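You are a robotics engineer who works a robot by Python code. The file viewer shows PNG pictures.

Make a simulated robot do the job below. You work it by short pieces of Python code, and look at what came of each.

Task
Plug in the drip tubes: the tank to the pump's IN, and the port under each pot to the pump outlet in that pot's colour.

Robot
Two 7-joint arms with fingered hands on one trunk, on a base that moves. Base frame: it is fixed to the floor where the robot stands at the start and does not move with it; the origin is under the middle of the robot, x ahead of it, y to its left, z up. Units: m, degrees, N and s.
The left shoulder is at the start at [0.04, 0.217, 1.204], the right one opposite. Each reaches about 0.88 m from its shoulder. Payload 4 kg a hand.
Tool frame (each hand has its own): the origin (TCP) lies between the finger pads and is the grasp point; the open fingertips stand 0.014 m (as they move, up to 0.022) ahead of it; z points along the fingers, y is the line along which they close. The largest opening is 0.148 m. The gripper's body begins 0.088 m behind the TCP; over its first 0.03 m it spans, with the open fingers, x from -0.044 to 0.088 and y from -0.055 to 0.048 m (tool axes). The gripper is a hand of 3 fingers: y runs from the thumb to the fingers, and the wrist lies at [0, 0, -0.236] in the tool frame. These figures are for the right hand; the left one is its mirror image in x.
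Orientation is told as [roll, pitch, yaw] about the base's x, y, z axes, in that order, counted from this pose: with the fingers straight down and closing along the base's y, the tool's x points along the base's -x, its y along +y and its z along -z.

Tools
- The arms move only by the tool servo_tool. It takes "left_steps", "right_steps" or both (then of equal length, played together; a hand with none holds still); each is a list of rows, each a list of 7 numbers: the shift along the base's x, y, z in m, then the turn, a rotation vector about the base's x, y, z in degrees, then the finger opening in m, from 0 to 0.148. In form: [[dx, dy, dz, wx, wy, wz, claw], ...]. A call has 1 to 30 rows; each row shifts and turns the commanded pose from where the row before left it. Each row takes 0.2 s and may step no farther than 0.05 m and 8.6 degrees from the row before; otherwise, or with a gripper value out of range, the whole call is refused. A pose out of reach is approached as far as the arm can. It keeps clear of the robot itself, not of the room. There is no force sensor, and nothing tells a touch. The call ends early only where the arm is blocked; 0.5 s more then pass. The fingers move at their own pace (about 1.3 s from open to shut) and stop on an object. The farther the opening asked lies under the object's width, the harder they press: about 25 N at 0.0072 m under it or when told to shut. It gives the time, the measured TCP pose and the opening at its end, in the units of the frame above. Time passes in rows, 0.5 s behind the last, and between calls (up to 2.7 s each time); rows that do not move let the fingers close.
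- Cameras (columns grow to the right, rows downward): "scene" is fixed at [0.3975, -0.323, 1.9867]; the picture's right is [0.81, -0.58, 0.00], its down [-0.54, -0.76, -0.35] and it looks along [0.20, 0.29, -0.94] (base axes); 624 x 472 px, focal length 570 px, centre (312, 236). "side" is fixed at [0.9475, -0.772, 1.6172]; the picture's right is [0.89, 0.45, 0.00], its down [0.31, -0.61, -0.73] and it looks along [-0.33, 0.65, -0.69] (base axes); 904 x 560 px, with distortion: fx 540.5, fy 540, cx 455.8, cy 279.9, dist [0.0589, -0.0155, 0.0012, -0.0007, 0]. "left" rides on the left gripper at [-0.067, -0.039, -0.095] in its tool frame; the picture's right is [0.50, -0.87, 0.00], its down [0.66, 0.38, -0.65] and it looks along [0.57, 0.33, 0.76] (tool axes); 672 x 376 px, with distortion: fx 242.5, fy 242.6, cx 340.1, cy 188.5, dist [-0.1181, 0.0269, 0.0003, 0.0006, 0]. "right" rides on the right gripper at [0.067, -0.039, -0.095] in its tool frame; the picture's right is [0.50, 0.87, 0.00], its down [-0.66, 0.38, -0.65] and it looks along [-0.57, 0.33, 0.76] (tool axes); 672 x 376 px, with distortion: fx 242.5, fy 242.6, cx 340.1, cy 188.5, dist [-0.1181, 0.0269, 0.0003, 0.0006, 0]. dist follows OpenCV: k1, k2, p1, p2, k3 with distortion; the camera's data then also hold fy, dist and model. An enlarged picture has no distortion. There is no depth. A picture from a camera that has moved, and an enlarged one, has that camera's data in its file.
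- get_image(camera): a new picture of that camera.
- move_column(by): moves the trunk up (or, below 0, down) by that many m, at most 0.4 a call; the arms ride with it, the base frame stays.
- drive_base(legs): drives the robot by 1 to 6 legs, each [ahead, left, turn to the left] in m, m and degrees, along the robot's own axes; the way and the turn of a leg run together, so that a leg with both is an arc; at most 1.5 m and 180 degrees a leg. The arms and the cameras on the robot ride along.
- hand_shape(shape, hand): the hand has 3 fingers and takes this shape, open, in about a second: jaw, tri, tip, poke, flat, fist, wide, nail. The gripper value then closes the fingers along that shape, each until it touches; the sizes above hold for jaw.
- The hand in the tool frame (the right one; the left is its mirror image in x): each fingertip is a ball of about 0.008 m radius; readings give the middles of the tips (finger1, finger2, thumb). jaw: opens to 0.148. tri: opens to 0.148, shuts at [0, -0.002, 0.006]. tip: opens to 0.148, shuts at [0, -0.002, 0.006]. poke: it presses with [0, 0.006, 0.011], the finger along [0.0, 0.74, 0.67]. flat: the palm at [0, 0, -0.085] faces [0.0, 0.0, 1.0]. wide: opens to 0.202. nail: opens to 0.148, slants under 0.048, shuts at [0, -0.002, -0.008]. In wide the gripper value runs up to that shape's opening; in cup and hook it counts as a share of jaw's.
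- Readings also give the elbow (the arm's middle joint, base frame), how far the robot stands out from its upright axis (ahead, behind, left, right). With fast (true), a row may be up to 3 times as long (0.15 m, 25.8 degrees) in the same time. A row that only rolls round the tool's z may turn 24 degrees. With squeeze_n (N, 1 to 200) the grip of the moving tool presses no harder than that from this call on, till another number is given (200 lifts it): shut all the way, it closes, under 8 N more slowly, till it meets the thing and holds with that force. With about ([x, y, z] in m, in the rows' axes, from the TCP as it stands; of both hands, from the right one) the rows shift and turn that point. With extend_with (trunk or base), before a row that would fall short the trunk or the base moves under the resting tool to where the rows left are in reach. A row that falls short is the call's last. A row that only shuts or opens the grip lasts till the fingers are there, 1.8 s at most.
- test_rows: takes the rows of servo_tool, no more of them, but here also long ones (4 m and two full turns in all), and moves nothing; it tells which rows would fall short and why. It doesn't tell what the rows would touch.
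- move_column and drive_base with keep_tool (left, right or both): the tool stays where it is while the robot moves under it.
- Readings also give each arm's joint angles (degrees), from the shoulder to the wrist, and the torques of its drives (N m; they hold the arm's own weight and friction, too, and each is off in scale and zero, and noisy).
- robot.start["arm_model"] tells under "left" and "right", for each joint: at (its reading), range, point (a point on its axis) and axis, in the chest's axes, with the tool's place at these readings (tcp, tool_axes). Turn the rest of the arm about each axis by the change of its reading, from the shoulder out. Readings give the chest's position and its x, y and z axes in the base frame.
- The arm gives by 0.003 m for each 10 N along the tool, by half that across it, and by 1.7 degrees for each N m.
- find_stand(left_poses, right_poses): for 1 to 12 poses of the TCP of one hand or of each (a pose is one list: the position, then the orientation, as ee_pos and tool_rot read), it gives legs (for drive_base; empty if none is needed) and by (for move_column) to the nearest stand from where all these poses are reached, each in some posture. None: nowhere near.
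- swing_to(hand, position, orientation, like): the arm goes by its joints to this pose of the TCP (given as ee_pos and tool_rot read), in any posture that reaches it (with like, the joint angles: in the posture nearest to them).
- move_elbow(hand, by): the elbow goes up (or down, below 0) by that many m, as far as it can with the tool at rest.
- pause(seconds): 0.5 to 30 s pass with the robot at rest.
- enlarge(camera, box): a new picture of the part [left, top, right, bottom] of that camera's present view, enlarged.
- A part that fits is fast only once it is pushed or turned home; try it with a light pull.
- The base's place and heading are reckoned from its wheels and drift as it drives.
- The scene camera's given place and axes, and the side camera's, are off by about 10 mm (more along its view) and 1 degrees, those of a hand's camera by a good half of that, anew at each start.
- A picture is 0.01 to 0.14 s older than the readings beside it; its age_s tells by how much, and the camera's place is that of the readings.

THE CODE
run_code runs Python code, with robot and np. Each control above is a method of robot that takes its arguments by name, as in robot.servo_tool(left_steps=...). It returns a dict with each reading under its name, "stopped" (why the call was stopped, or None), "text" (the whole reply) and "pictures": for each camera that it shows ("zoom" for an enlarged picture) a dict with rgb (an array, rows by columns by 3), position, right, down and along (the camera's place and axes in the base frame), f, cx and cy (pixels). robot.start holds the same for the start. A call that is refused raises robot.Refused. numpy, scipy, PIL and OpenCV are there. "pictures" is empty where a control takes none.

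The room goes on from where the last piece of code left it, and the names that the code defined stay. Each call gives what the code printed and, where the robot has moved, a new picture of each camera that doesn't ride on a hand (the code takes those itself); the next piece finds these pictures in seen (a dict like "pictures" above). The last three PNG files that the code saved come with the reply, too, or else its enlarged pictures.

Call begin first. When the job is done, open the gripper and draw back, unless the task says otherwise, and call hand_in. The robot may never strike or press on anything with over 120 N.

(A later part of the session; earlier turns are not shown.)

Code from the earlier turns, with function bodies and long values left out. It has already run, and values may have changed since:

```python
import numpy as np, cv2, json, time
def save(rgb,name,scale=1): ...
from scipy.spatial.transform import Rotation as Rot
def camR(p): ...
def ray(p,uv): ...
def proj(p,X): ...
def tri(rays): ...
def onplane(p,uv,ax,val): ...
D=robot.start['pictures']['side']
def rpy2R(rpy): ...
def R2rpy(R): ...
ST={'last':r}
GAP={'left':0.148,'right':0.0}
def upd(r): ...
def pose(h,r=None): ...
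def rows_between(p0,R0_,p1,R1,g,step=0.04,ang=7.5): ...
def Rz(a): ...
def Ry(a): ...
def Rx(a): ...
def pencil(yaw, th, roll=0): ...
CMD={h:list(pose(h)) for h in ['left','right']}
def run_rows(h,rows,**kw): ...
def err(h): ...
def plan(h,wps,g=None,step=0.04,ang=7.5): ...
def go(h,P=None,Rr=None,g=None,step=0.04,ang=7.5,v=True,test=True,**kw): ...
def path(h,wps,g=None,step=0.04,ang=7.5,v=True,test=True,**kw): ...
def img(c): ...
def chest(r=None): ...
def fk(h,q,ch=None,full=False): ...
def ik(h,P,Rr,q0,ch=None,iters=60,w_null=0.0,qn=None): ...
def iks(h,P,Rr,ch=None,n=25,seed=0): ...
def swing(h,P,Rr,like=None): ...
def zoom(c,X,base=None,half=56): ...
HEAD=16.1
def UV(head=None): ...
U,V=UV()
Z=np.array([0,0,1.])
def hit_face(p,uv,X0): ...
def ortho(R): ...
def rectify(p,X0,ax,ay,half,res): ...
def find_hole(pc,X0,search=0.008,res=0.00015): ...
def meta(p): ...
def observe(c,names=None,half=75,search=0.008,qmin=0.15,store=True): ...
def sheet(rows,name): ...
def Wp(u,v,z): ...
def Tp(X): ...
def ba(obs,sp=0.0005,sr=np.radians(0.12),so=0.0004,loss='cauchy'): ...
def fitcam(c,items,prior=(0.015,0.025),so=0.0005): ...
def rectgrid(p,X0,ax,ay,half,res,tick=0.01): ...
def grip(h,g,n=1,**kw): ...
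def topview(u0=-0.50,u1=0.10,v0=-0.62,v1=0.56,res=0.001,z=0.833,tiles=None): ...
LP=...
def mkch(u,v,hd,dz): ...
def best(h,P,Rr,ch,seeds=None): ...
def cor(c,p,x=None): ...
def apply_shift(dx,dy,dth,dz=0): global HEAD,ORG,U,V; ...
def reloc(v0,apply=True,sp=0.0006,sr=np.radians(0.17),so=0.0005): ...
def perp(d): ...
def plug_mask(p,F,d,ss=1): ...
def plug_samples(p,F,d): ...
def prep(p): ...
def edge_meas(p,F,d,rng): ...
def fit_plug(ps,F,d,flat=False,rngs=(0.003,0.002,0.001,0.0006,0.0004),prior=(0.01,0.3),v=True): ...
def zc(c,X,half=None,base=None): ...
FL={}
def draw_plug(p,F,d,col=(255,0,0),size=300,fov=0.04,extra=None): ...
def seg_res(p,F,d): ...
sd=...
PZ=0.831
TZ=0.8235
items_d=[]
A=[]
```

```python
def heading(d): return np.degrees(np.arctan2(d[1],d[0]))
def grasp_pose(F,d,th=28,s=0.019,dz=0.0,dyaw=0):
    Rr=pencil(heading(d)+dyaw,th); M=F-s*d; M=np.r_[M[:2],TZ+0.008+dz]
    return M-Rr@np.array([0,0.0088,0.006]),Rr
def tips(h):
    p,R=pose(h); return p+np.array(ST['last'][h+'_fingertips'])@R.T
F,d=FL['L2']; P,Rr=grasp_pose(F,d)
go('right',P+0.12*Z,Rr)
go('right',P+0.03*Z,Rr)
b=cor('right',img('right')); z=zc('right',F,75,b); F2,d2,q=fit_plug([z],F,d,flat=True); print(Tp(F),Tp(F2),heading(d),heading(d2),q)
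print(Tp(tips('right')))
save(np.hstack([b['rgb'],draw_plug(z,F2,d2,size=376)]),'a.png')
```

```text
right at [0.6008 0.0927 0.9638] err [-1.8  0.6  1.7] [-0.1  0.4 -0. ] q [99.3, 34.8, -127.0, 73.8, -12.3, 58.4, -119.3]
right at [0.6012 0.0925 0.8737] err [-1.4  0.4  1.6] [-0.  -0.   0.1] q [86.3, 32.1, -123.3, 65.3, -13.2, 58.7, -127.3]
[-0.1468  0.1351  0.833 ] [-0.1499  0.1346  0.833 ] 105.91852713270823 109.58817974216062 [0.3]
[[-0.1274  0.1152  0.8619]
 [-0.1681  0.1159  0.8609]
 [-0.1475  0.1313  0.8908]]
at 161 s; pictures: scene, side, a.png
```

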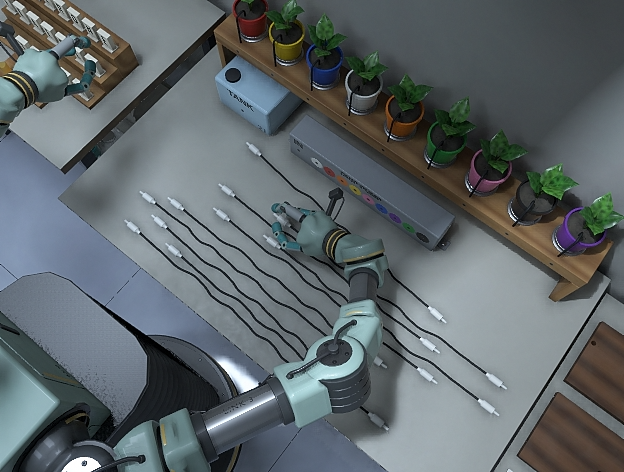

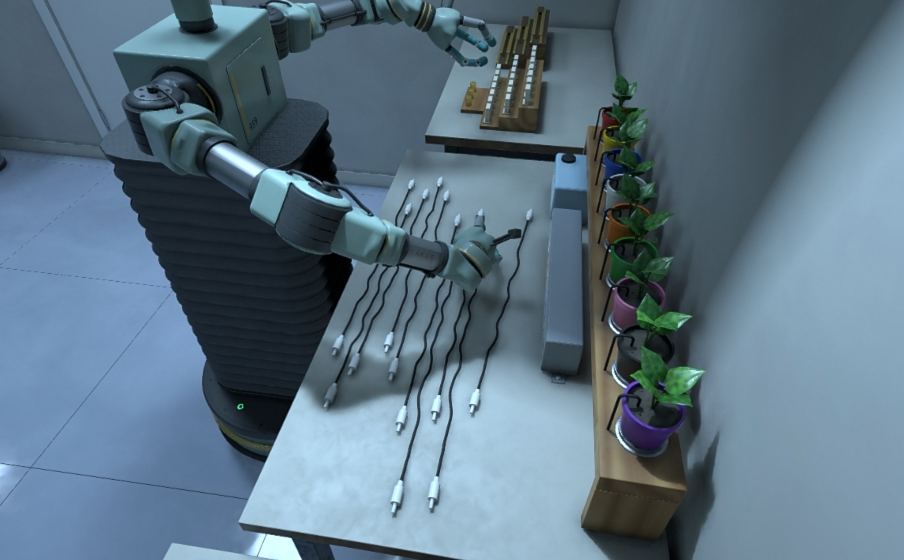

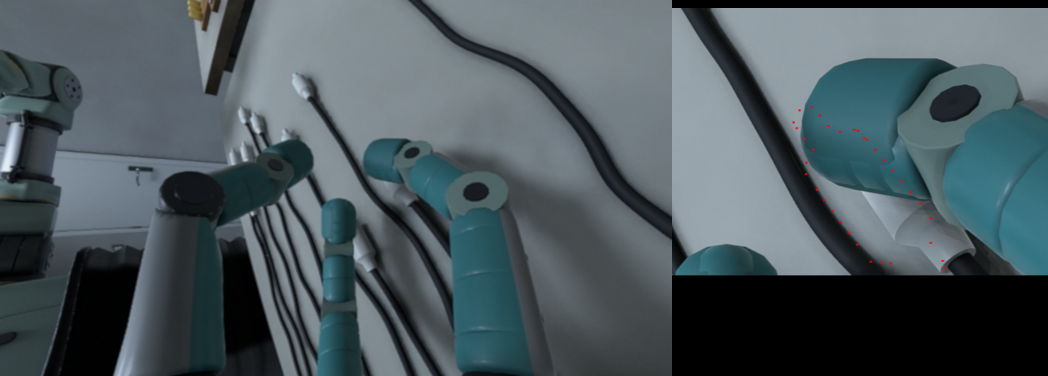

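```python
MOUNT={}
for h in ['left','right']:
    sp_=robot.start['pictures'][h]; c=cor(h,sp_); p,R=pose(h,robot.start); MOUNT[h]=(R.T@(c['position']-p),R.T@camR(c))
print(MOUNT)
def lookpose(h,X,Rr,dist=0.26,up=0.2,side=0.0):
    m,Rm=MOUNT[h]; v=Rr@Rm@np.array([side,-up,1.]); v/=np.linalg.norm(v); return X-dist*v-Rr@m
F=Wp(-0.1465,0.1357,PZ); d=FL['L2'][1]
RL=pencil(HEAD-35,10,10); PL=lookpose('left',F,RL,0.28); print(Tp(PL))
path('left',[(PL+0.08*Z,RL),(PL,RL)],g=0.11)
P,Rr=grasp_pose(F,d)
go('right',P+0.006*Z,Rr,g=0.027)
def look2(F,d,cams=('right','left'),flat=True,size=376,fit=True,fov=0.04):
    zs=[zc(c,F,{'right':85,'left':56}.get(c)) for c in cams]
    if fit: F,d,q=fit_plug(zs,F,d,flat=flat); print('plug',Tp(F),'hd',round(heading(d)-HEAD,1),'pitch',round(np.degrees(np.arcsin(d[2])),1),q)
    return F,d,np.hstack([draw_plug(z,F,d,size=size,fov=fov) for z in zs])
F2,d2,im=look2(F,d); save(im,'a.png'); print(Tp(tips('right')))
```

```text
{'left': (array([-0.0703, -0.0408, -0.1034]), array([[ 0.4955,  0.6536,  0.5721],
       [-0.8686,  0.3745,  0.3244],
       [-0.0023, -0.6577,  0.7533]])), 'right': (array([ 0.0694, -0.0392, -0.0952]), array([[ 0.5008, -0.6589, -0.5613],
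       [ 0.8655,  0.3755,  0.3314],
       [-0.0076, -0.6518,  0.7584]]))}
[-0.2315  0.2455  0.8906]
left at [0.4574 0.3541 1.0496] err [-27.2 160.7 159. ] [ 5.3 10.7 23.3] q [63.8, 56.4, -65.2, 144.5, 47.0, -97.4, -92.6]
right at [0.6012 0.0923 0.849 ] err [-1.6 -0.5  0.9] [-0.  -0.   0.1] q [83.6, 31.3, -122.2, 62.8, -13.8, 59.5, -128.8]
plug [-0.1456  0.1365  0.831 ] hd 89.5 pitch -0.0 [0.17 0.38]
[[-0.131   0.1156  0.8373]
 [-0.167   0.1158  0.8374]
 [-0.1478  0.131   0.865 ]]
at 164 s; pictures: scene, side, a.png
```

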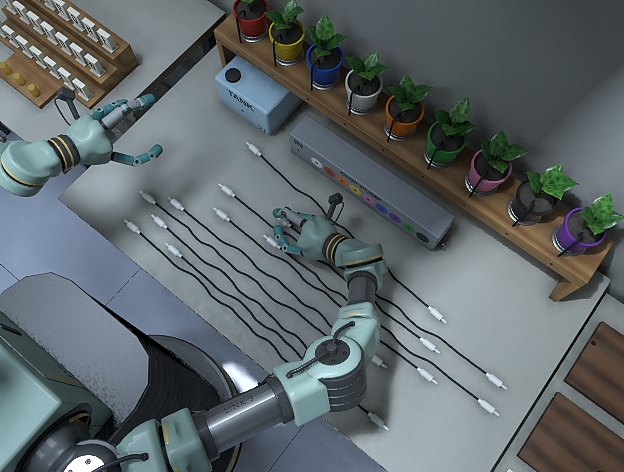

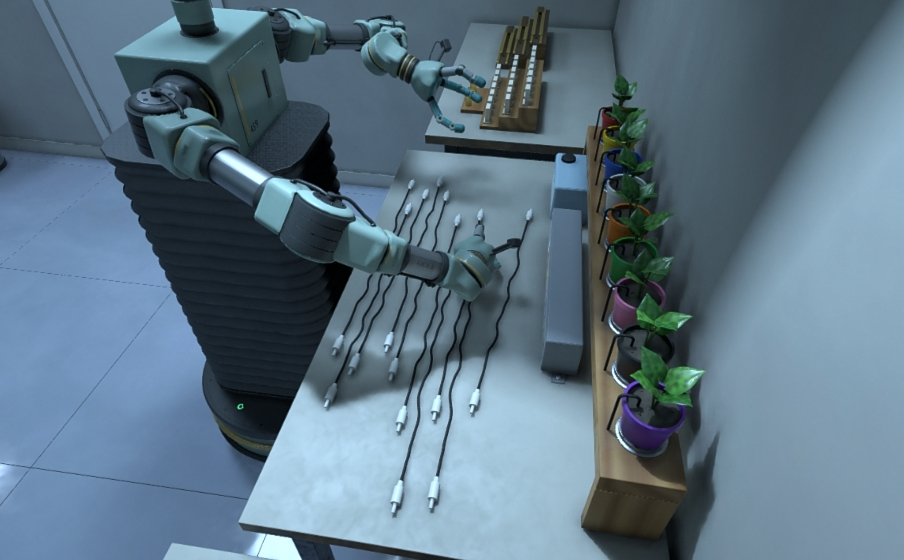

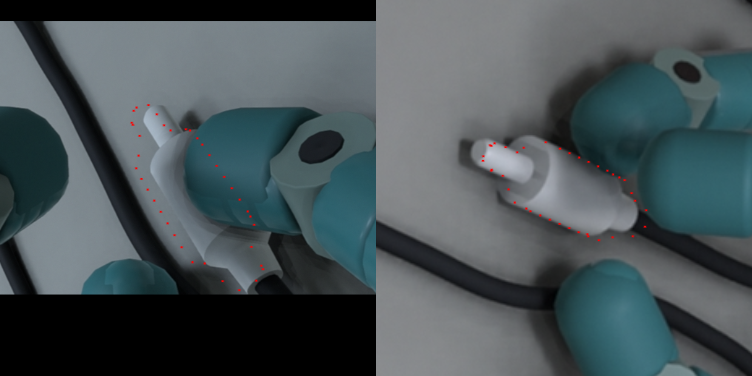

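```python
def finger_pts(g,shape='jaw'):
    rho=0.008+g/2
    kn=(0.048+(rho-0.0155)*0.72,-0.0415-(rho-0.0155)*0.2); dp=(0.027+(rho-0.0155)*0.95,-0.0145)
    ch=[(0.038,-0.091),kn,dp,(rho,0.006)]; out=[]
    for an in(30,150,270):
        e=np.array([np.cos(np.radians(an)),np.sin(np.radians(an))])
        for (r0,z0),(r1,z1) in zip(ch[:-1],ch[1:]):
            for t in(0.33,0.66,1): r=r0+t*(r1-r0); out.append([r*e[0],r*e[1],z0+t*(z1-z0),0.009 if (z1<0 or t<1) else 0.008])
    return np.array(out)
def hand_spheres(h,g):
    s=1 if h=='right' else -1
    return np.vstack([finger_pts(g),[[0.033,0.019,-0.108,0.018],[-0.033,0.019,-0.108,0.018],[0,-0.038,-0.108,0.018],[0,0,-0.125,0.04],[0,0,-0.16,0.038],[0,0,-0.2,0.045],[0,0,-0.236,0.055],[s*0.073,-0.042,-0.103,0.02],[s*0.055,-0.032,-0.125,0.012]]])
BOX={'table':([-0.42,-0.51,0.5],[0.3,0.555,0.8215]),'pump':([0,-0.177,0.8],[0.07,0.228,0.906]),'tank':([0,0.285,0.8],[0.12,0.445,0.93]),'shelf':([0.07,-0.44,0.94],[0.2,0.49,0.973]),'pots':([0.08,-0.43,0.97],[0.2,0.48,1.07]),'leaves':([0.075,-0.45,1.05],[0.22,0.5,1.16]),'wall':([0.21,-2,0],[0.5,2,3]),'table2':([-0.42,0.6,0.5],[0.3,1.5,0.98]),'table3':([-0.42,-1.5,0.5],[0.3,-0.53,0.88]),'legR':([0.07,-0.44,0.8],[0.2,-0.42,0.95]),'legL':([0.07,0.47,0.8],[0.2,0.49,0.95])}
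def clearance(h,P,Rr,g):
    S_=hand_spheres(h,g); X=Tp(P+S_[:,:3]@Rr.T); best=(9,None)
    for k,(lo,hi) in BOX.items():
        q=np.maximum(np.array(lo)-X,X-np.array(hi)); dd=np.linalg.norm(np.maximum(q,0),axis=1)+np.minimum(q.max(1),0)-S_[:,3]
        if dd.min()<best[0]: best=(dd.min(),k,int(dd.argmin()))
    o='left' if h=='right' else 'right'; So=hand_spheres(o,GAP[o]); Xo=Tp(CMD[o][0]+So[:,:3]@CMD[o][1].T)
    dd=np.linalg.norm(X[:,None]-Xo[None],axis=2)-S_[:,3:]-So[:,3]
    if dd.min()-0.01<best[0]: best=(dd.min()-0.01,'otherhand',0)
    return best
def run_rows(h,rows,**kw):
    r=None
    for i in range(0,len(rows),30):
        ch=rows[i:i+30]
        r=upd(robot.servo_tool(**{h+'_steps':ch},**kw))
        for q in ch:
            CMD[h][0]=CMD[h][0]+np.array(q[:3]); CMD[h][1]=Rot.from_rotvec(q[3:6],degrees=True).as_matrix()@CMD[h][1]
        GAP[h]=ch[-1][6]; e=err(h)
        if r.get('stopped') or np.linalg.norm(e[0])>12 or np.linalg.norm(e[1])>4:
            print('SHORT',e,[l for l in r['text'].split('\n') if not l.startswith(('left_','right_','chest','stands','trunk','robot x','t:'))])
            CMD[h]=list(pose(h)); raise RuntimeError('short')
    return r
def path(h,wps,g=None,step=0.04,ang=7.5,v=True,test=True,clr=0.012,**kw):
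    rows=plan(h,wps,g,step,ang)
    p,R=CMD[h]
    for q in rows:
        p=p+np.array(q[:3]); R=Rot.from_rotvec(q[3:6],degrees=True).as_matrix()@R; c=clearance(h,p,R,q[6])
        if c[0]<clr: raise RuntimeError('clearance %s at %s'%(c,Tp(p)))
    if test:
        tr=rows if len(rows)<=30 else plan(h,wps,g,1,90)
        t=robot.test_rows(**{h+'_steps':tr})
        if 'every row is in reach' not in t['text']:
            print('TEST FAIL',t['text'].split('\n')[0]); raise RuntimeError('unreachable')
    r=run_rows(h,rows,**kw)
    if v: e=err(h); print(h,'at',Tp(pose(h)[0]),'err',e[0].round(1),e[1].round(1),'q',np.round(r[h+'_joint angles']).astype(int))
    return r
CMD['left']=list(pose('left'))
r=grip('left',0.11); print(err('left'))
F2,d2,im=look2(F-0.002*Z,d,flat=False); save(im,'a.png')
for c in ['right','left']: look2(F-0.002*Z,d,cams=(c,),flat=False)
```

```text
(array([-0.3,  0. ,  0.2]), array([ 0.0042, -0.0971, -0.0235]))
plug [-0.1443  0.1373  0.828 ] hd 89.5 pitch -1.0 [0.26 0.55]
plug [-0.1463  0.138   0.8254] hd 88.1 pitch 1.8 [0.39]
plug [-0.1474  0.1456  0.8357] hd 90.1 pitch 0.5 [0.79]
at 164 s; pictures: scene, side, a.png
```

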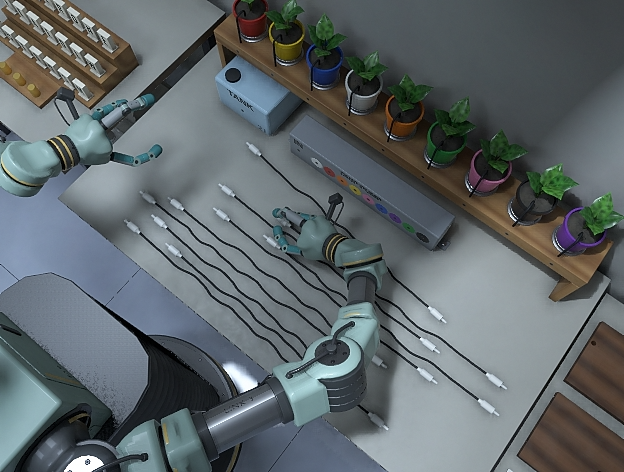

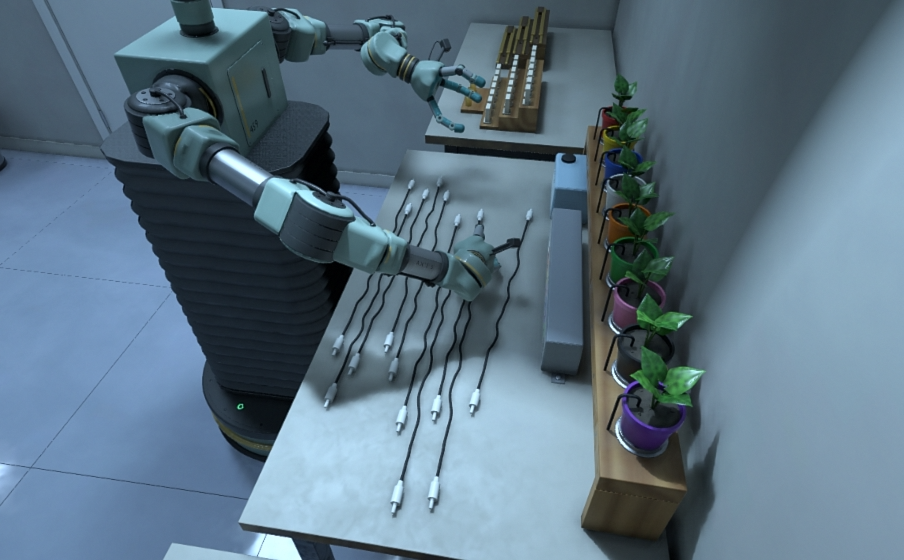

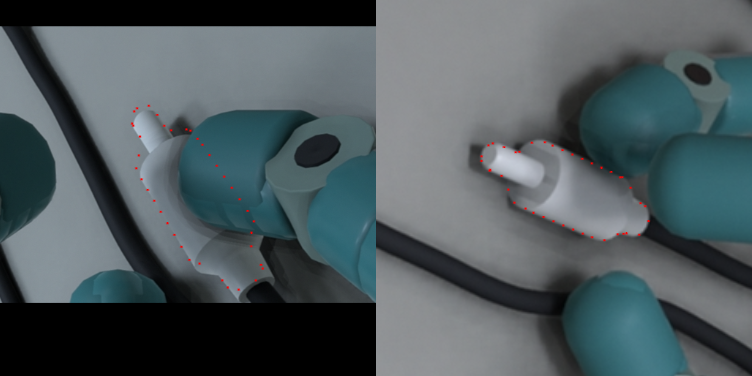

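```python
def shift(h,dp,g=None,n=1,**kw):
    return run_rows(h,[list(map(float,np.r_[np.array(dp)/n,0,0,0,GAP[h] if g is None else g]))]*n,**kw)
shift('right',0.002*U+0.001*V)
for i in range(8):
    r=shift('right',-0.0015*Z)
    print(round(CMD['right'][0][2],4),err('right')[0].round(1),err('right')[1].round(1),Tp(tips('right'))[:,2],np.round(np.array(r['right_fingertips'])*1000,1).tolist(),r['right_joint torques'])
    if err('right')[0][2]>2.6: break
F3,d3,im=look2(F2,d,flat=False); save(im,'a.png')
```

```text
0.8466 [-1.   0.4  1. ] [-0.  -0.   0.1] [0.835  0.8353 0.8636] [[18.2, 11.0, 6.1], [-17.9, 10.6, 6.3], [0.4, -21.4, 6.2]] [17.17, 0.91, 3.99, -1.44, 0.9, 0.4, 0.04]
0.8451 [-2.   0.8  1.5] [-0.  -0.   0.1] [0.834  0.8343 0.8626] [[18.2, 11.0, 6.1], [-17.9, 10.6, 6.3], [0.4, -21.4, 6.2]] [17.53, 1.26, 3.92, -1.27, 0.81, 0.54, -0.02]
0.8436 [-1.6  0.6  0.8] [-0. -0. -0.] [0.8318 0.8326 0.8604] [[18.2, 11.0, 6.1], [-19.3, 9.9, 6.5], [0.4, -21.4, 6.2]] [17.2, 0.46, 3.74, -1.48, 0.73, 0.55, 0.02]
0.8421 [-1.8 -0.3  2.5] [-0.   0.1  0.1] [0.832  0.8337 0.861 ] [[18.2, 11.0, 6.1], [-19.4, 9.3, 5.8], [0.3, -21.3, 5.1]] [17.54, 0.97, 3.54, -1.0, 0.72, 0.16, 0.12]
0.8406 [-2.  -0.3  3.6] [0.1 0.1 0.2] [0.8316 0.8325 0.8606] [[18.2, 11.0, 6.1], [-17.9, 10.3, 5.6], [0.3, -21.3, 5.1]] [16.26, 0.29, 3.23, -1.47, 0.33, 0.04, 0.05]
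plug [-0.1437  0.1362  0.8268] hd 89.3 pitch 0.2 [0.31 0.53]
at 168 s; pictures: scene, side, a.png
```

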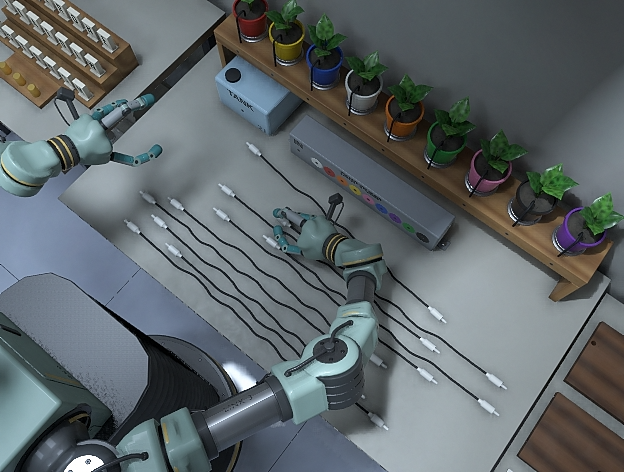

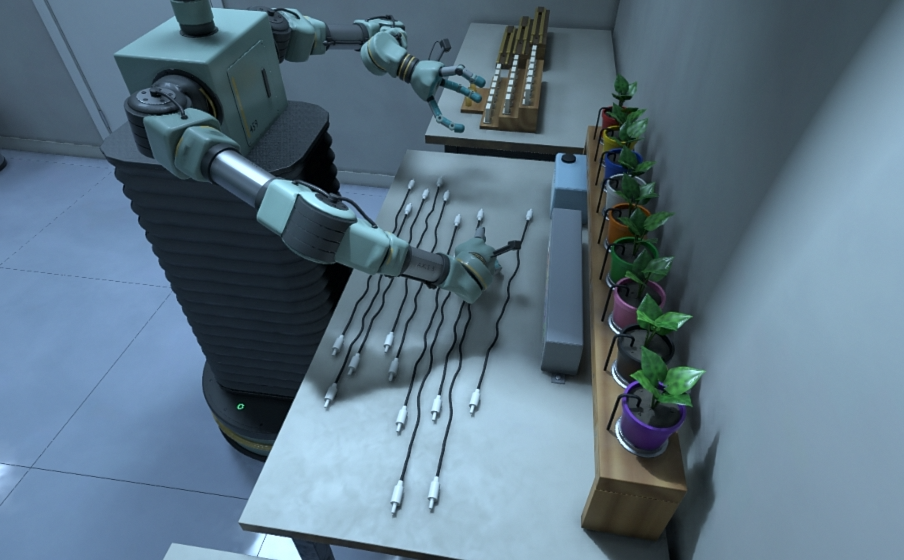

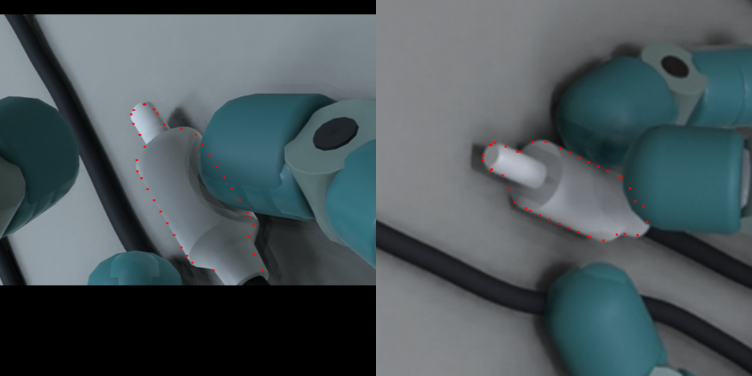

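```python
TZ=0.821; PZ=0.828; BOX['table'][1][2]=0.821
shift('right',0.006*Z+0.002*U); r=grip('right',0.021,2); print(Tp(tips('right')), r['right_finger_gap'])
F3,d3,im0=look2(F3,d,flat=False)
shift('right',-0.004*Z)
for i in range(6):
    r=shift('right',-0.0015*Z)
    print(round(CMD['right'][0][2],4),err('right')[0].round(1),err('right')[1].round(1),Tp(tips('right')).round(4).tolist(),r['right_joint torques'])
    if err('right')[0][2]>2.6: break
F3,d3,im=look2(F3,d,flat=False); save(np.vstack([im0,im]),'a.png')
```

```text
[[-0.131   0.1185  0.837 ]
 [-0.1593  0.1181  0.8375]
 [-0.144   0.1297  0.86  ]] 0.0198
plug [-0.1441  0.1368  0.8273] hd 89.4 pitch -0.1 [0.33 0.42]
0.8411 [-1.1  0.1  1.9] [-0.   0.1  0.2] [[-0.1273, 0.118, 0.8323], [-0.1593, 0.1189, 0.8328], [-0.1442, 0.1306, 0.856]] [16.93, 1.0, 3.31, -1.2, 0.74, 0.15, 0.12]
0.8396 [-1.4  0.4  3.1] [-0.2  0.2  0.1] [[-0.1276, 0.1183, 0.832], [-0.1601, 0.1185, 0.8335], [-0.1444, 0.131, 0.8557]] [16.08, 0.62, 3.0, -1.45, 0.31, 0.04, 0.03]
plug [-0.1443  0.1368  0.8276] hd 89.3 pitch -0.3 [0.44 0.42]
at 172 s; pictures: scene, side, a.png
```

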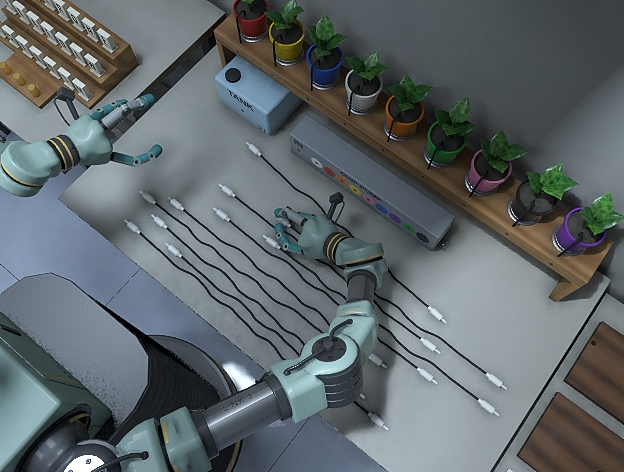

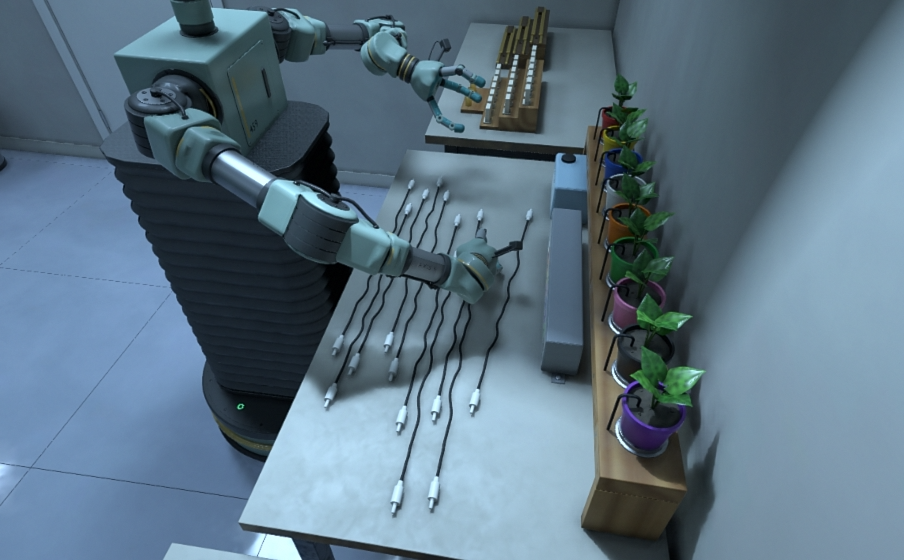

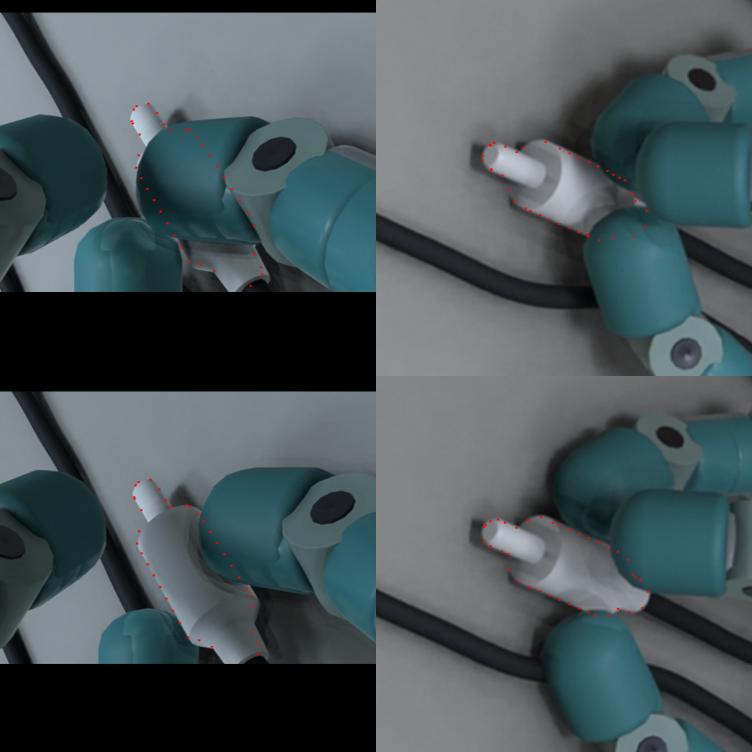

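```python
r=grip('right',0.0,1,squeeze_n=10); r=upd(robot.pause(seconds=0.7))
print(r['right_finger_gap'],r['right_fingertips'],err('right'))
F4,d4,im0=look2(F3,d3,flat=False)
r=shift('right',0.024*Z,n=4)
print(r['right_finger_gap'],r['right_fingertips'],err('right'))
F5,d5,im=look2(F4+0.021*Z,d4,flat=False); save(np.vstack([im0,im]),'a.png')
```

```text
0.0018 [[0.0109, 0.0043, 0.0043], [-0.0108, 0.0048, 0.0051], [0.0002, -0.0022, 0.0053]] (array([-1.5147, -0.0723,  2.6132]), array([-0.    , -0.    ,  0.1815]))
plug [-0.1446  0.1365  0.8273] hd 89.2 pitch 1.0 [0.25 0.38]
0.0011 [[0.0088, 0.0047, 0.0039], [-0.0107, 0.0041, 0.0046], [0.0, -0.0014, 0.0047]] (array([-1.0147,  0.8277,  0.9132]), array([-0.    , -0.    ,  0.1815]))
plug [-0.1427  0.1352  0.8499] hd 93.8 pitch 0.8 [0.18 0.12]
at 176 s; pictures: scene, side, a.png
```

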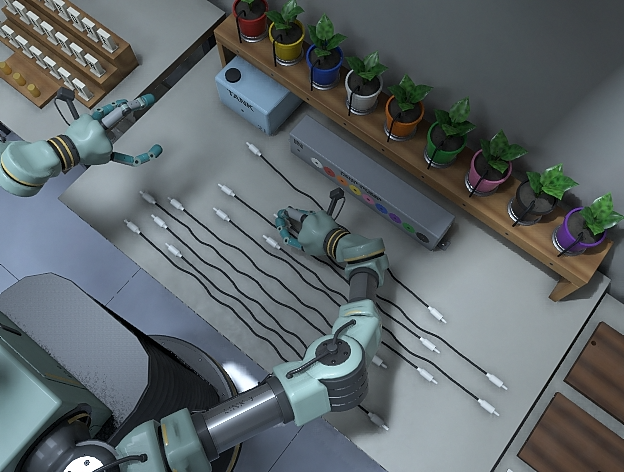

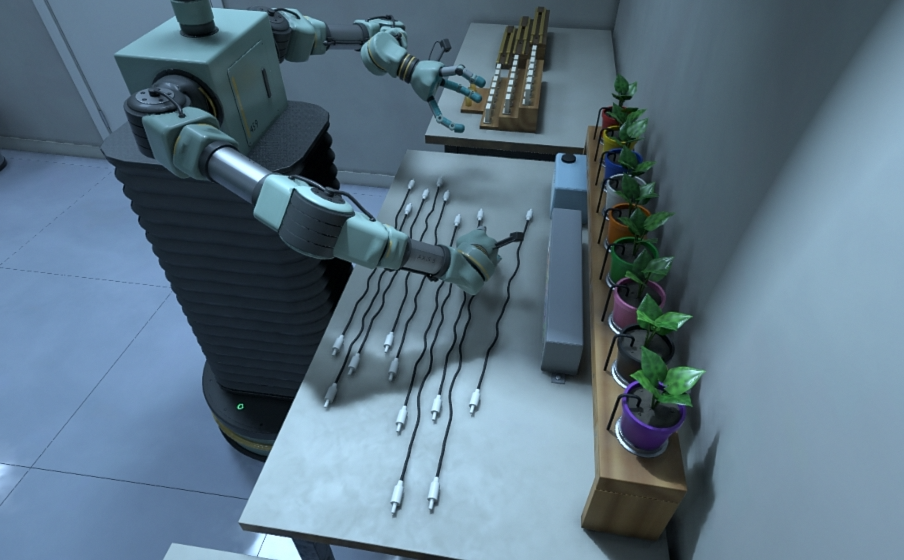

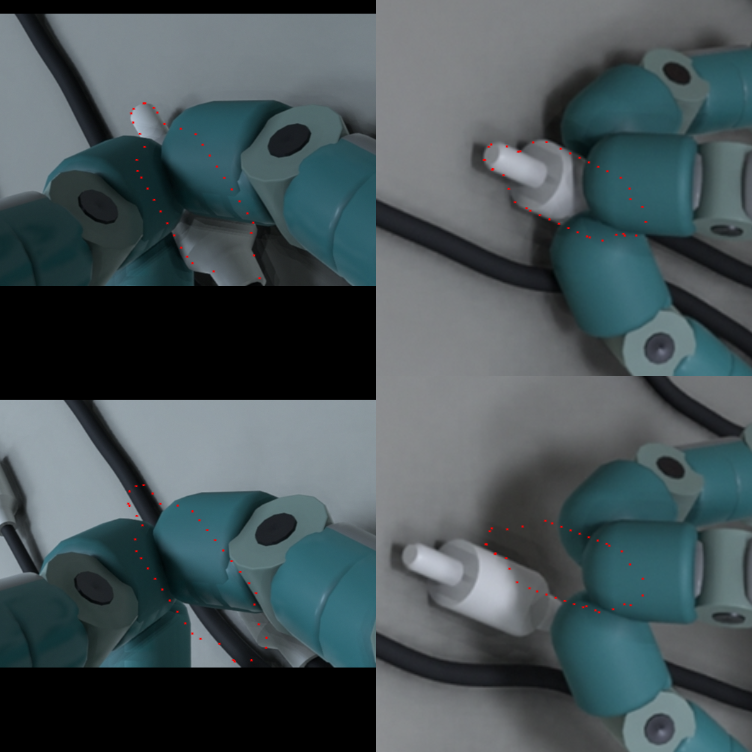

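```python
grip('right',0.022,squeeze_n=10)
shift('right',0.02*Z)
def tip_pose(M,hd,th,g,roll=0):
    Rr=pencil(hd,th,roll); return M-Rr@np.array([0,0.5*(0.008+g/2),0.006]),Rr
for th in [28,40,52,70]:
    P,Rr=tip_pose(Wp(-0.11,0.21,0.8365),HEAD+90,th,0.022)
    go('right',P+0.02*Z,Rr,clr=0,v=False); go('right',P,Rr,clr=0)
    out=[]
    for i in range(8):
        r=shift('right',-0.0015*Z); t=Tp(tips('right'))[:2,2].mean()
        out.append((round(0.8365-0.0015*(i+1),4),round(t,4),r['right_joint torques'][0]))
        if err('right')[0][2]>3.0: break
    print(th,[tuple(map(float,o)) for o in out])
    shift('right',0.02*Z)
```

```text
right at [-0.1107  0.2092  0.8484] err [-0.6 -0.2  0.7] [0.  0.2 0.2] q [  81   17 -119   47  -15   62 -124]
28 [(0.835, 0.8351, 18.88), (0.8335, 0.8345, 18.71), (0.832, 0.8328, 18.59), (0.8305, 0.8317, 18.78), (0.829, 0.8311, 18.32), (0.8275, 0.8306, 18.47)]
right at [-0.1111  0.2133  0.8481] err [-1.6  1.4  0.5] [-0.1 -0.1  0.2] q [  88   14 -128   53  -18   54 -112]
40 [(0.835, 0.8371, 19.01), (0.8335, 0.8349, 19.73), (0.832, 0.8322, 18.74), (0.8305, 0.8319, 19.27), (0.829, 0.8292, 19.22), (0.8275, 0.8296, 18.59), (0.826, 0.8278, 17.84), (0.8245, 0.8287, 16.65)]
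right at [-0.1105  0.2156  0.8485] err [-1.   1.6  1.4] [0.3 0.3 0.2] q [  92   11 -128   55  -35   53  -94]
52 [(0.835, 0.8363, 19.0), (0.8335, 0.8338, 19.5), (0.832, 0.8333, 19.05), (0.8305, 0.8311, 19.23), (0.829, 0.8298, 18.93), (0.8275, 0.8284, 18.06), (0.826, 0.8284, 17.02), (0.8245, 0.8289, 16.28)]
right at [-0.1111  0.2182  0.8463] err [-1.5  0.9  0.9] [ 0.  -0.1  0.2] q [  96    3 -129   53  -57   61  -76]
70 [(0.835, 0.8356, 19.16), (0.8335, 0.8339, 19.03), (0.832, 0.8323, 18.94), (0.8305, 0.8314, 19.31), (0.829, 0.8297, 18.89), (0.8275, 0.8301, 18.04), (0.826, 0.8292, 17.21), (0.8245, 0.8291, 15.71)]
at 207 s; pictures: scene, side
```

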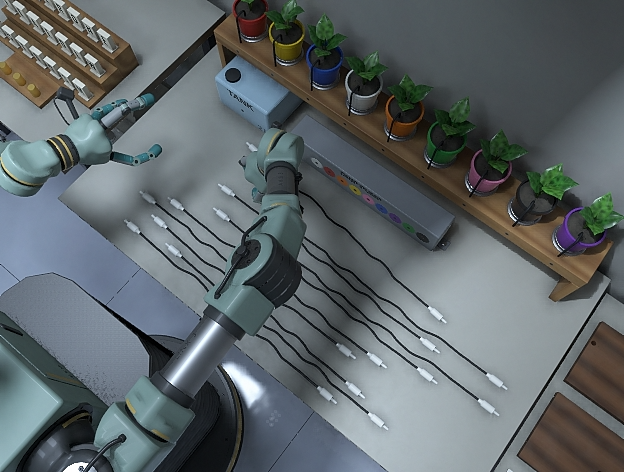

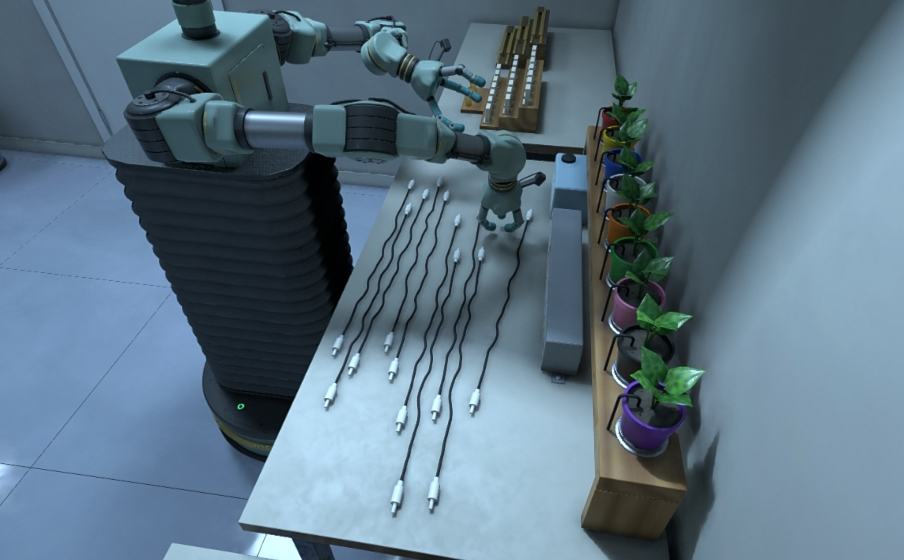

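```python
TZ=0.8208; PZ=0.828
F=Wp(-0.1445,0.1366,PZ); d=FL['L2'][1]
P,Rr=tip_pose(np.r_[(F-0.019*d)[:2],TZ+0.008],heading(d),40,0.0195)
go('right',P+0.04*Z,Rr,clr=0,g=0.023,v=False)
go('right',P+0.008*Z,Rr,clr=0)
F,d,im0=look2(F,d,flat=False)
P,Rr=tip_pose(np.r_[(F-0.019*d)[:2],TZ+0.008],heading(d),40,0.0195)
e=err('right')[0]/1000; e[2]=0
go('right',P-e-0.002*Z,Rr,clr=-0.01,step=0.004); print(Tp(tips('right')))
r=shift('right',-0.001*Z,g=0.012,squeeze_n=10); r=upd(robot.pause(seconds=0.5))
print(r['right_finger_gap'],r['right_fingertips'],err('right'),Tp(tips('right')))
F4,d4,im0=look2(F,d,flat=False)
r=shift('right',0.024*Z,n=4)
print(r['right_finger_gap'],r['right_fingertips'],err('right'))
F5,d5,im=look2(F4+0.021*Z,d4,flat=False); save(np.vstack([im0,im]),'a.png')
```

```text
right at [-0.1451  0.1204  0.8475] err [-0.9  1.5  0. ] [-0.2  0.   0.1] q [  83   33 -108   69  -46   55 -100]
plug [-0.1455  0.1369  0.8289] hd 89.5 pitch -0.1 [0.32 0.5 ]
right at [-0.1477  0.1173  0.8399] err [-2.3 -0.7  2.4] [-0.1  0.1 -0. ] q [  82   33 -108   68  -46   56 -101]
[[-0.1309  0.1159  0.8294]
 [-0.1637  0.1164  0.8328]
 [-0.1475  0.1335  0.8508]]
0.0126 [[0.013, 0.0067, 0.0057], [-0.0122, 0.0045, 0.0059], [-0.0004, -0.0139, 0.0057]] (array([-2.8424, -0.3505,  2.5446]), array([-0.1237,  0.0685,  0.1574])) [[-0.1351  0.1177  0.8302]
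 [-0.1603  0.1194  0.8318]
 [-0.1484  0.1311  0.846 ]]
plug [-0.1478  0.1343  0.8313] hd 86.7 pitch 5.4 [0.32 0.11]
0.0123 [[0.0101, 0.0068, 0.0051], [-0.0103, 0.0058, 0.0044], [-0.0004, -0.0139, 0.0057]] (array([-1.6424,  1.7495, -0.2554]), array([-0.2474,  0.137 ,  0.1576]))
plug [-0.1479  0.1346  0.8524] hd 88.6 pitch 3.0 [0.24 0.07]
at 215 s; pictures: scene, side, a.png
```

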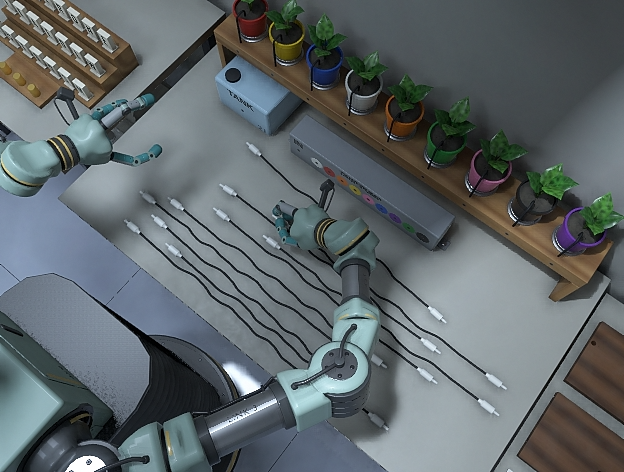

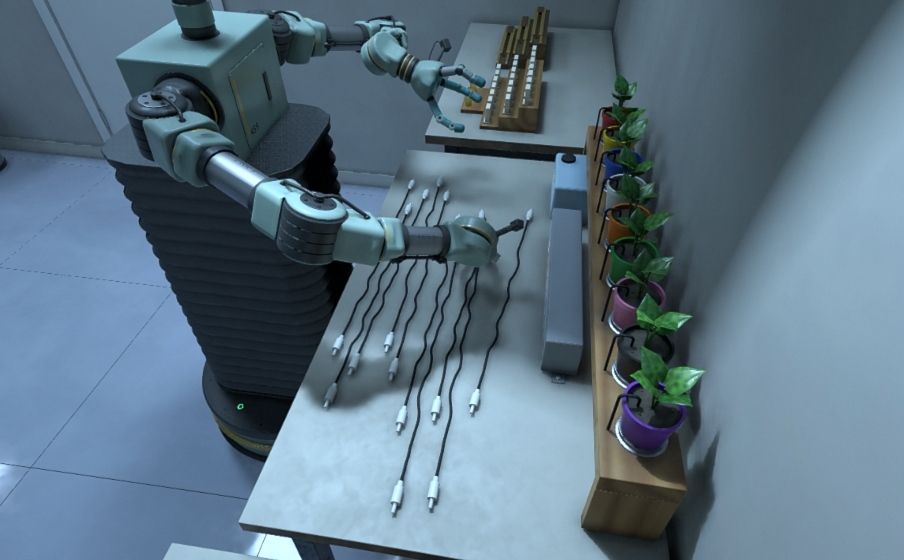

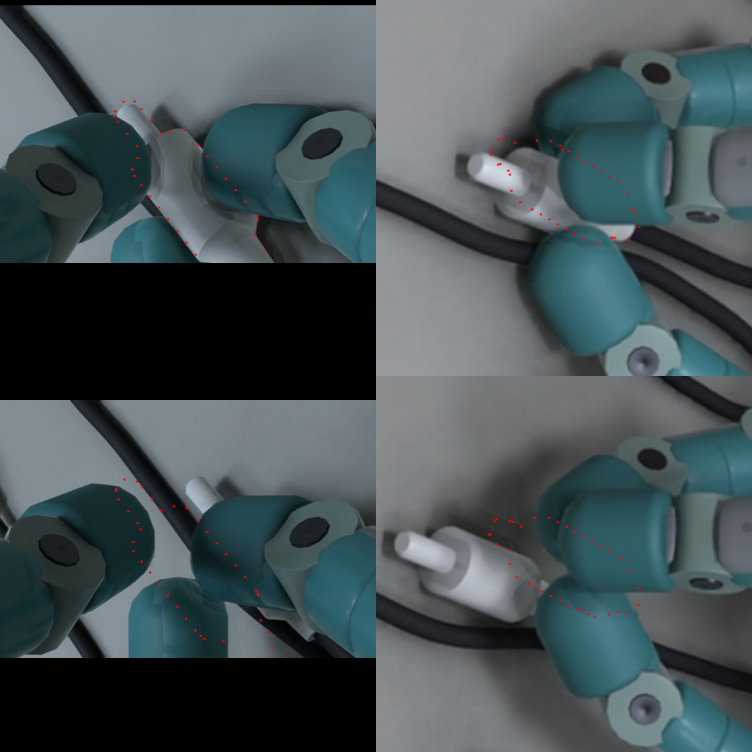

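```python
grip('right',0.023); shift('right',0.05*Z,n=2)
go('left',Wp(-0.12,0.50,1.14),pencil(HEAD-10,35,0),g=0.05)
F=Wp(LP[10][0],LP[10][1]+0.011,PZ); d=V.copy()
F,d,q=fit_plug([zc('scene',F)],F,d,flat=True); print(Tp(F),heading(d)-HEAD,q)
P,Rr=tip_pose(np.r_[(F-0.017*d)[:2],TZ+0.008],heading(d),42,0.0195)
go('right',P+0.06*Z,Rr,clr=0,g=0.025)
go('right',P+0.004*Z,Rr,clr=0)
F2,d2,im0=look2(F,d,cams=('right','scene','side'),flat=False); save(im0,'a.png'); print(Tp(tips('right')))
```

```text
left at [-0.1218  0.4976  1.1382] err [-1.  -2.8 -1.8] [-0.2 -0.   0.1] q [  84   58  -59  112   87  -88 -113]
[-0.3635  0.3862  0.828 ] 88.14717323694768 [0.42]
right at [-0.3636  0.3717  0.9021] err [0.1 1.1 2.7] [ 0.1 -0.1  0. ] q [ 115   -5 -140  117  -29  -22  -30]
right at [-0.3631  0.37    0.8435] err [ 1.1 -0.4  0.1] [ 0.1 -0.1  0. ] q [ 107   -6 -143  113  -30  -25  -32]
plug [-0.3632  0.3844  0.8262] hd 87.5 pitch -2.3 [0.26 0.03 0.06]
[[-0.3451  0.3672  0.8321]
 [-0.3804  0.3683  0.8324]
 [-0.3625  0.3884  0.8541]]
at 222 s; pictures: scene, side, a.png
```

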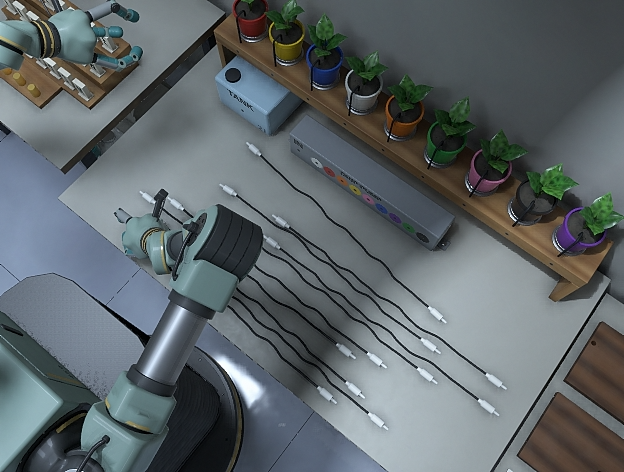

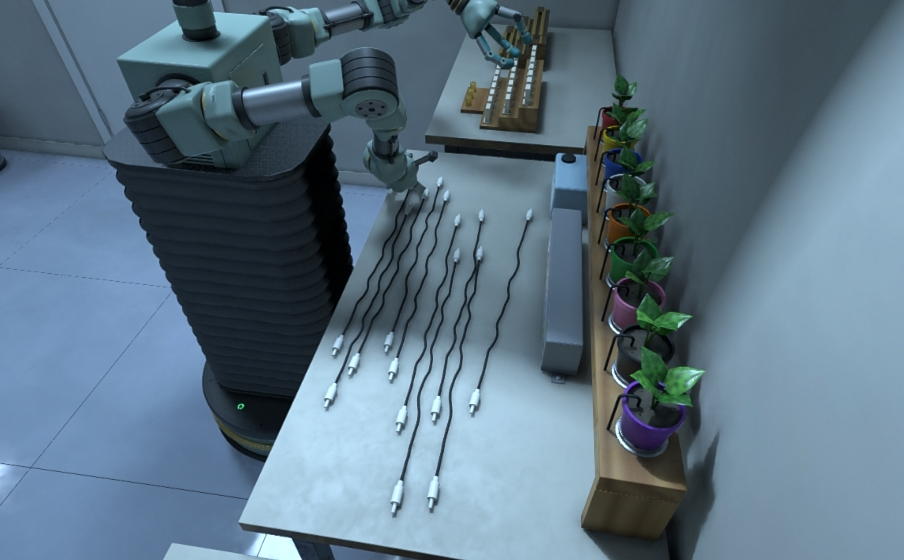

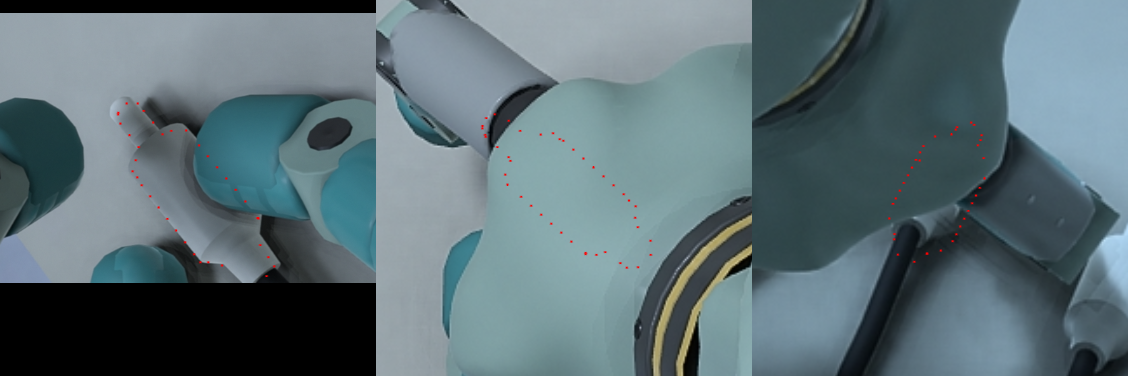

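```python
def handview(h,size=260,pt=(0,0.005,0.012),fov=0.036):
    p,R=pose(h); X=p+R@np.array(pt); z=zc(h,X,90)
    c=proj(z,X)[0]; sc=z['f']/((X-z['position'])@z['along']); k=size/2/(fov*sc)
    return cv2.warpAffine(z['rgb'],np.array([[k,0,size/2-k*c[0]],[0,k,size/2-k*c[1]]]),(size,size),flags=cv2.INTER_AREA)
def st(h,tag=''):
    r=ST['last']; print(tag,'gap',r[h+'_finger_gap'],np.round(np.array(r[h+'_fingertips'])*1000,1).tolist(),'z',tips(h)[:,2].round(4),'err',err(h)[0].round(1))
A=[]
shift('right',-0.0065*Z,n=2); st('right','down'); A.append(handview('right'))
shift('right',-0.0012*Z,g=0.02); st('right','0.02'); A.append(handview('right'))
shift('right',-0.001*Z,g=0.013,squeeze_n=10); upd(robot.pause(seconds=0.5)); st('right','0.013'); A.append(handview('right'))
for i in range(5):
    shift('right',0.003*Z); st('right','lift'); A.append(handview('right'))
save(np.vstack([np.hstack(A[:4]),np.hstack(A[4:])]),'a.png')
```

```text
down gap 0.0258 [[17.1, 9.1, 5.3], [-18.4, 9.4, 4.8], [0.0, -20.2, 6.6]] z [0.8286 0.8287 0.8495] err [-0.7  0.2  2. ]
0.02 gap 0.021 [[13.7, 4.8, 2.6], [-12.9, 5.5, 2.9], [-0.6, -10.6, 2.1]] z [0.8305 0.8297 0.8423] err [-0.9  0.6  0.1]
0.013 gap 0.0169 [[13.5, 3.1, 4.4], [-13.2, 4.0, 3.8], [0.8, -9.7, 3.2]] z [0.8298 0.8295 0.8401] err [0.4 0.4 0.3]
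lift gap 0.0168 [[13.4, 5.4, 4.6], [-13.2, 4.0, 3.8], [0.8, -9.7, 3.2]] z [0.8298 0.8314 0.842 ] err [-1.2  0.5 -0.8]
lift gap 0.0168 [[13.4, 5.4, 4.6], [-13.2, 5.0, 3.8], [0.8, -9.7, 3.2]] z [0.8336 0.8344 0.8458] err [-0.2  1.3 -0. ]
lift gap 0.0167 [[13.4, 5.4, 4.6], [-11.9, 4.8, 3.6], [0.0, -10.3, 1.9]] z [0.8373 0.8384 0.8508] err [-0.3  2.5  0.7]
lift gap 0.0167 [[13.4, 5.4, 4.6], [-11.9, 4.8, 3.6], [-0.2, -8.5, 2.3]] z [0.8399 0.841  0.8518] err [-0.2  1.2  0.3]
lift gap 0.0162 [[13.4, 5.4, 4.6], [-11.9, 4.8, 3.6], [0.1, -9.1, 2.9]] z [0.8425 0.8436 0.8544] err [-1.1  0.9 -0.1]
at 229 s; pictures: scene, side, a.png
```

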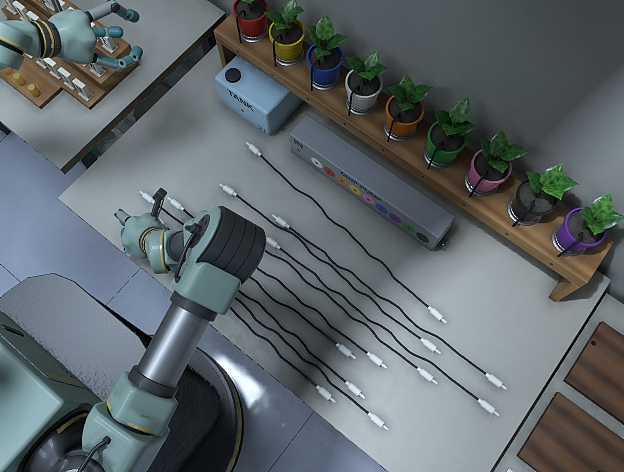

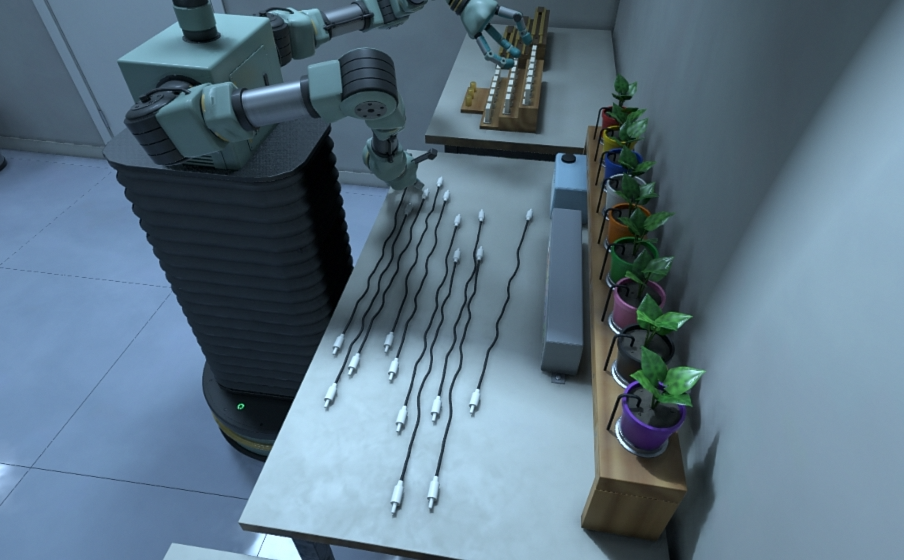

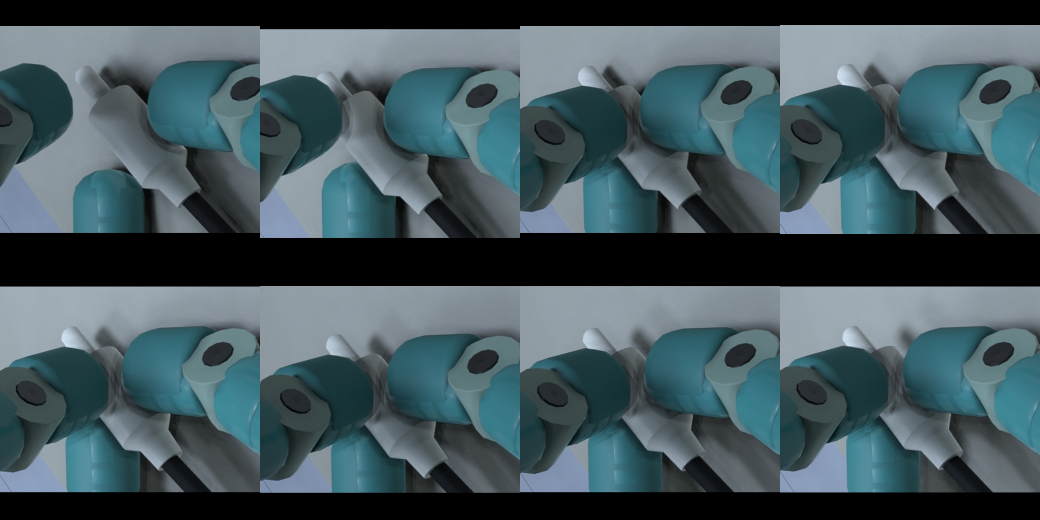

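```python
p,R=CMD['right']
go('right',p+0.04*Z,None,clr=0,step=0.015)
go('right',Wp(-0.27,0.27,0.93),pencil(HEAD+40,42),clr=0,step=0.02,ang=5); st('right')
def inhand_guess(h,th=40):
    t=np.array(ST['last'][h+'_fingertips']); M=t[:2].mean(0); dl=np.array([0,-np.sin(np.radians(th)),np.cos(np.radians(th))]); return M+0.017*dl,dl
def to_w(h,Fl,dl): p,R=pose(h); return p+R@Fl,R@dl
def to_l(h,F,d): p,R=pose(h); return R.T@(F-p),R.T@d
F,d=to_w('right',*inhand_guess('right'))
F,d,im=look2(F,d,cams=('right','left','scene','side'),flat=False,size=330); print(to_l('right',F,d)); save(im,'a.png')
```

```text
right at [-0.3663  0.3717  0.8894] err [-2.5  0.3 -0.3] [0.1 0.  0. ] q [ 113   -4 -139  116  -26  -22  -34]
right at [-0.2704  0.2701  0.93  ] err [-0.5 -0.   0. ] [0.  0.2 0.3] q [ 114    7 -132  129   38  -62  -43]
 gap 0.0162 [[13.4, 5.4, 4.6], [-11.9, 4.8, 3.6], [0.0, -10.0, 3.4]] z [0.9229 0.9241 0.9351] err [-0.5 -0.   0. ]
plug [-0.2589  0.2781  0.9255] hd 41.8 pitch -3.4 [0.45 0.16 0.03 0.03]
(array([ 0.0014, -0.0061,  0.0134]), array([-0.0261, -0.6248,  0.7804]))
at 233 s; pictures: scene, side, a.png
```

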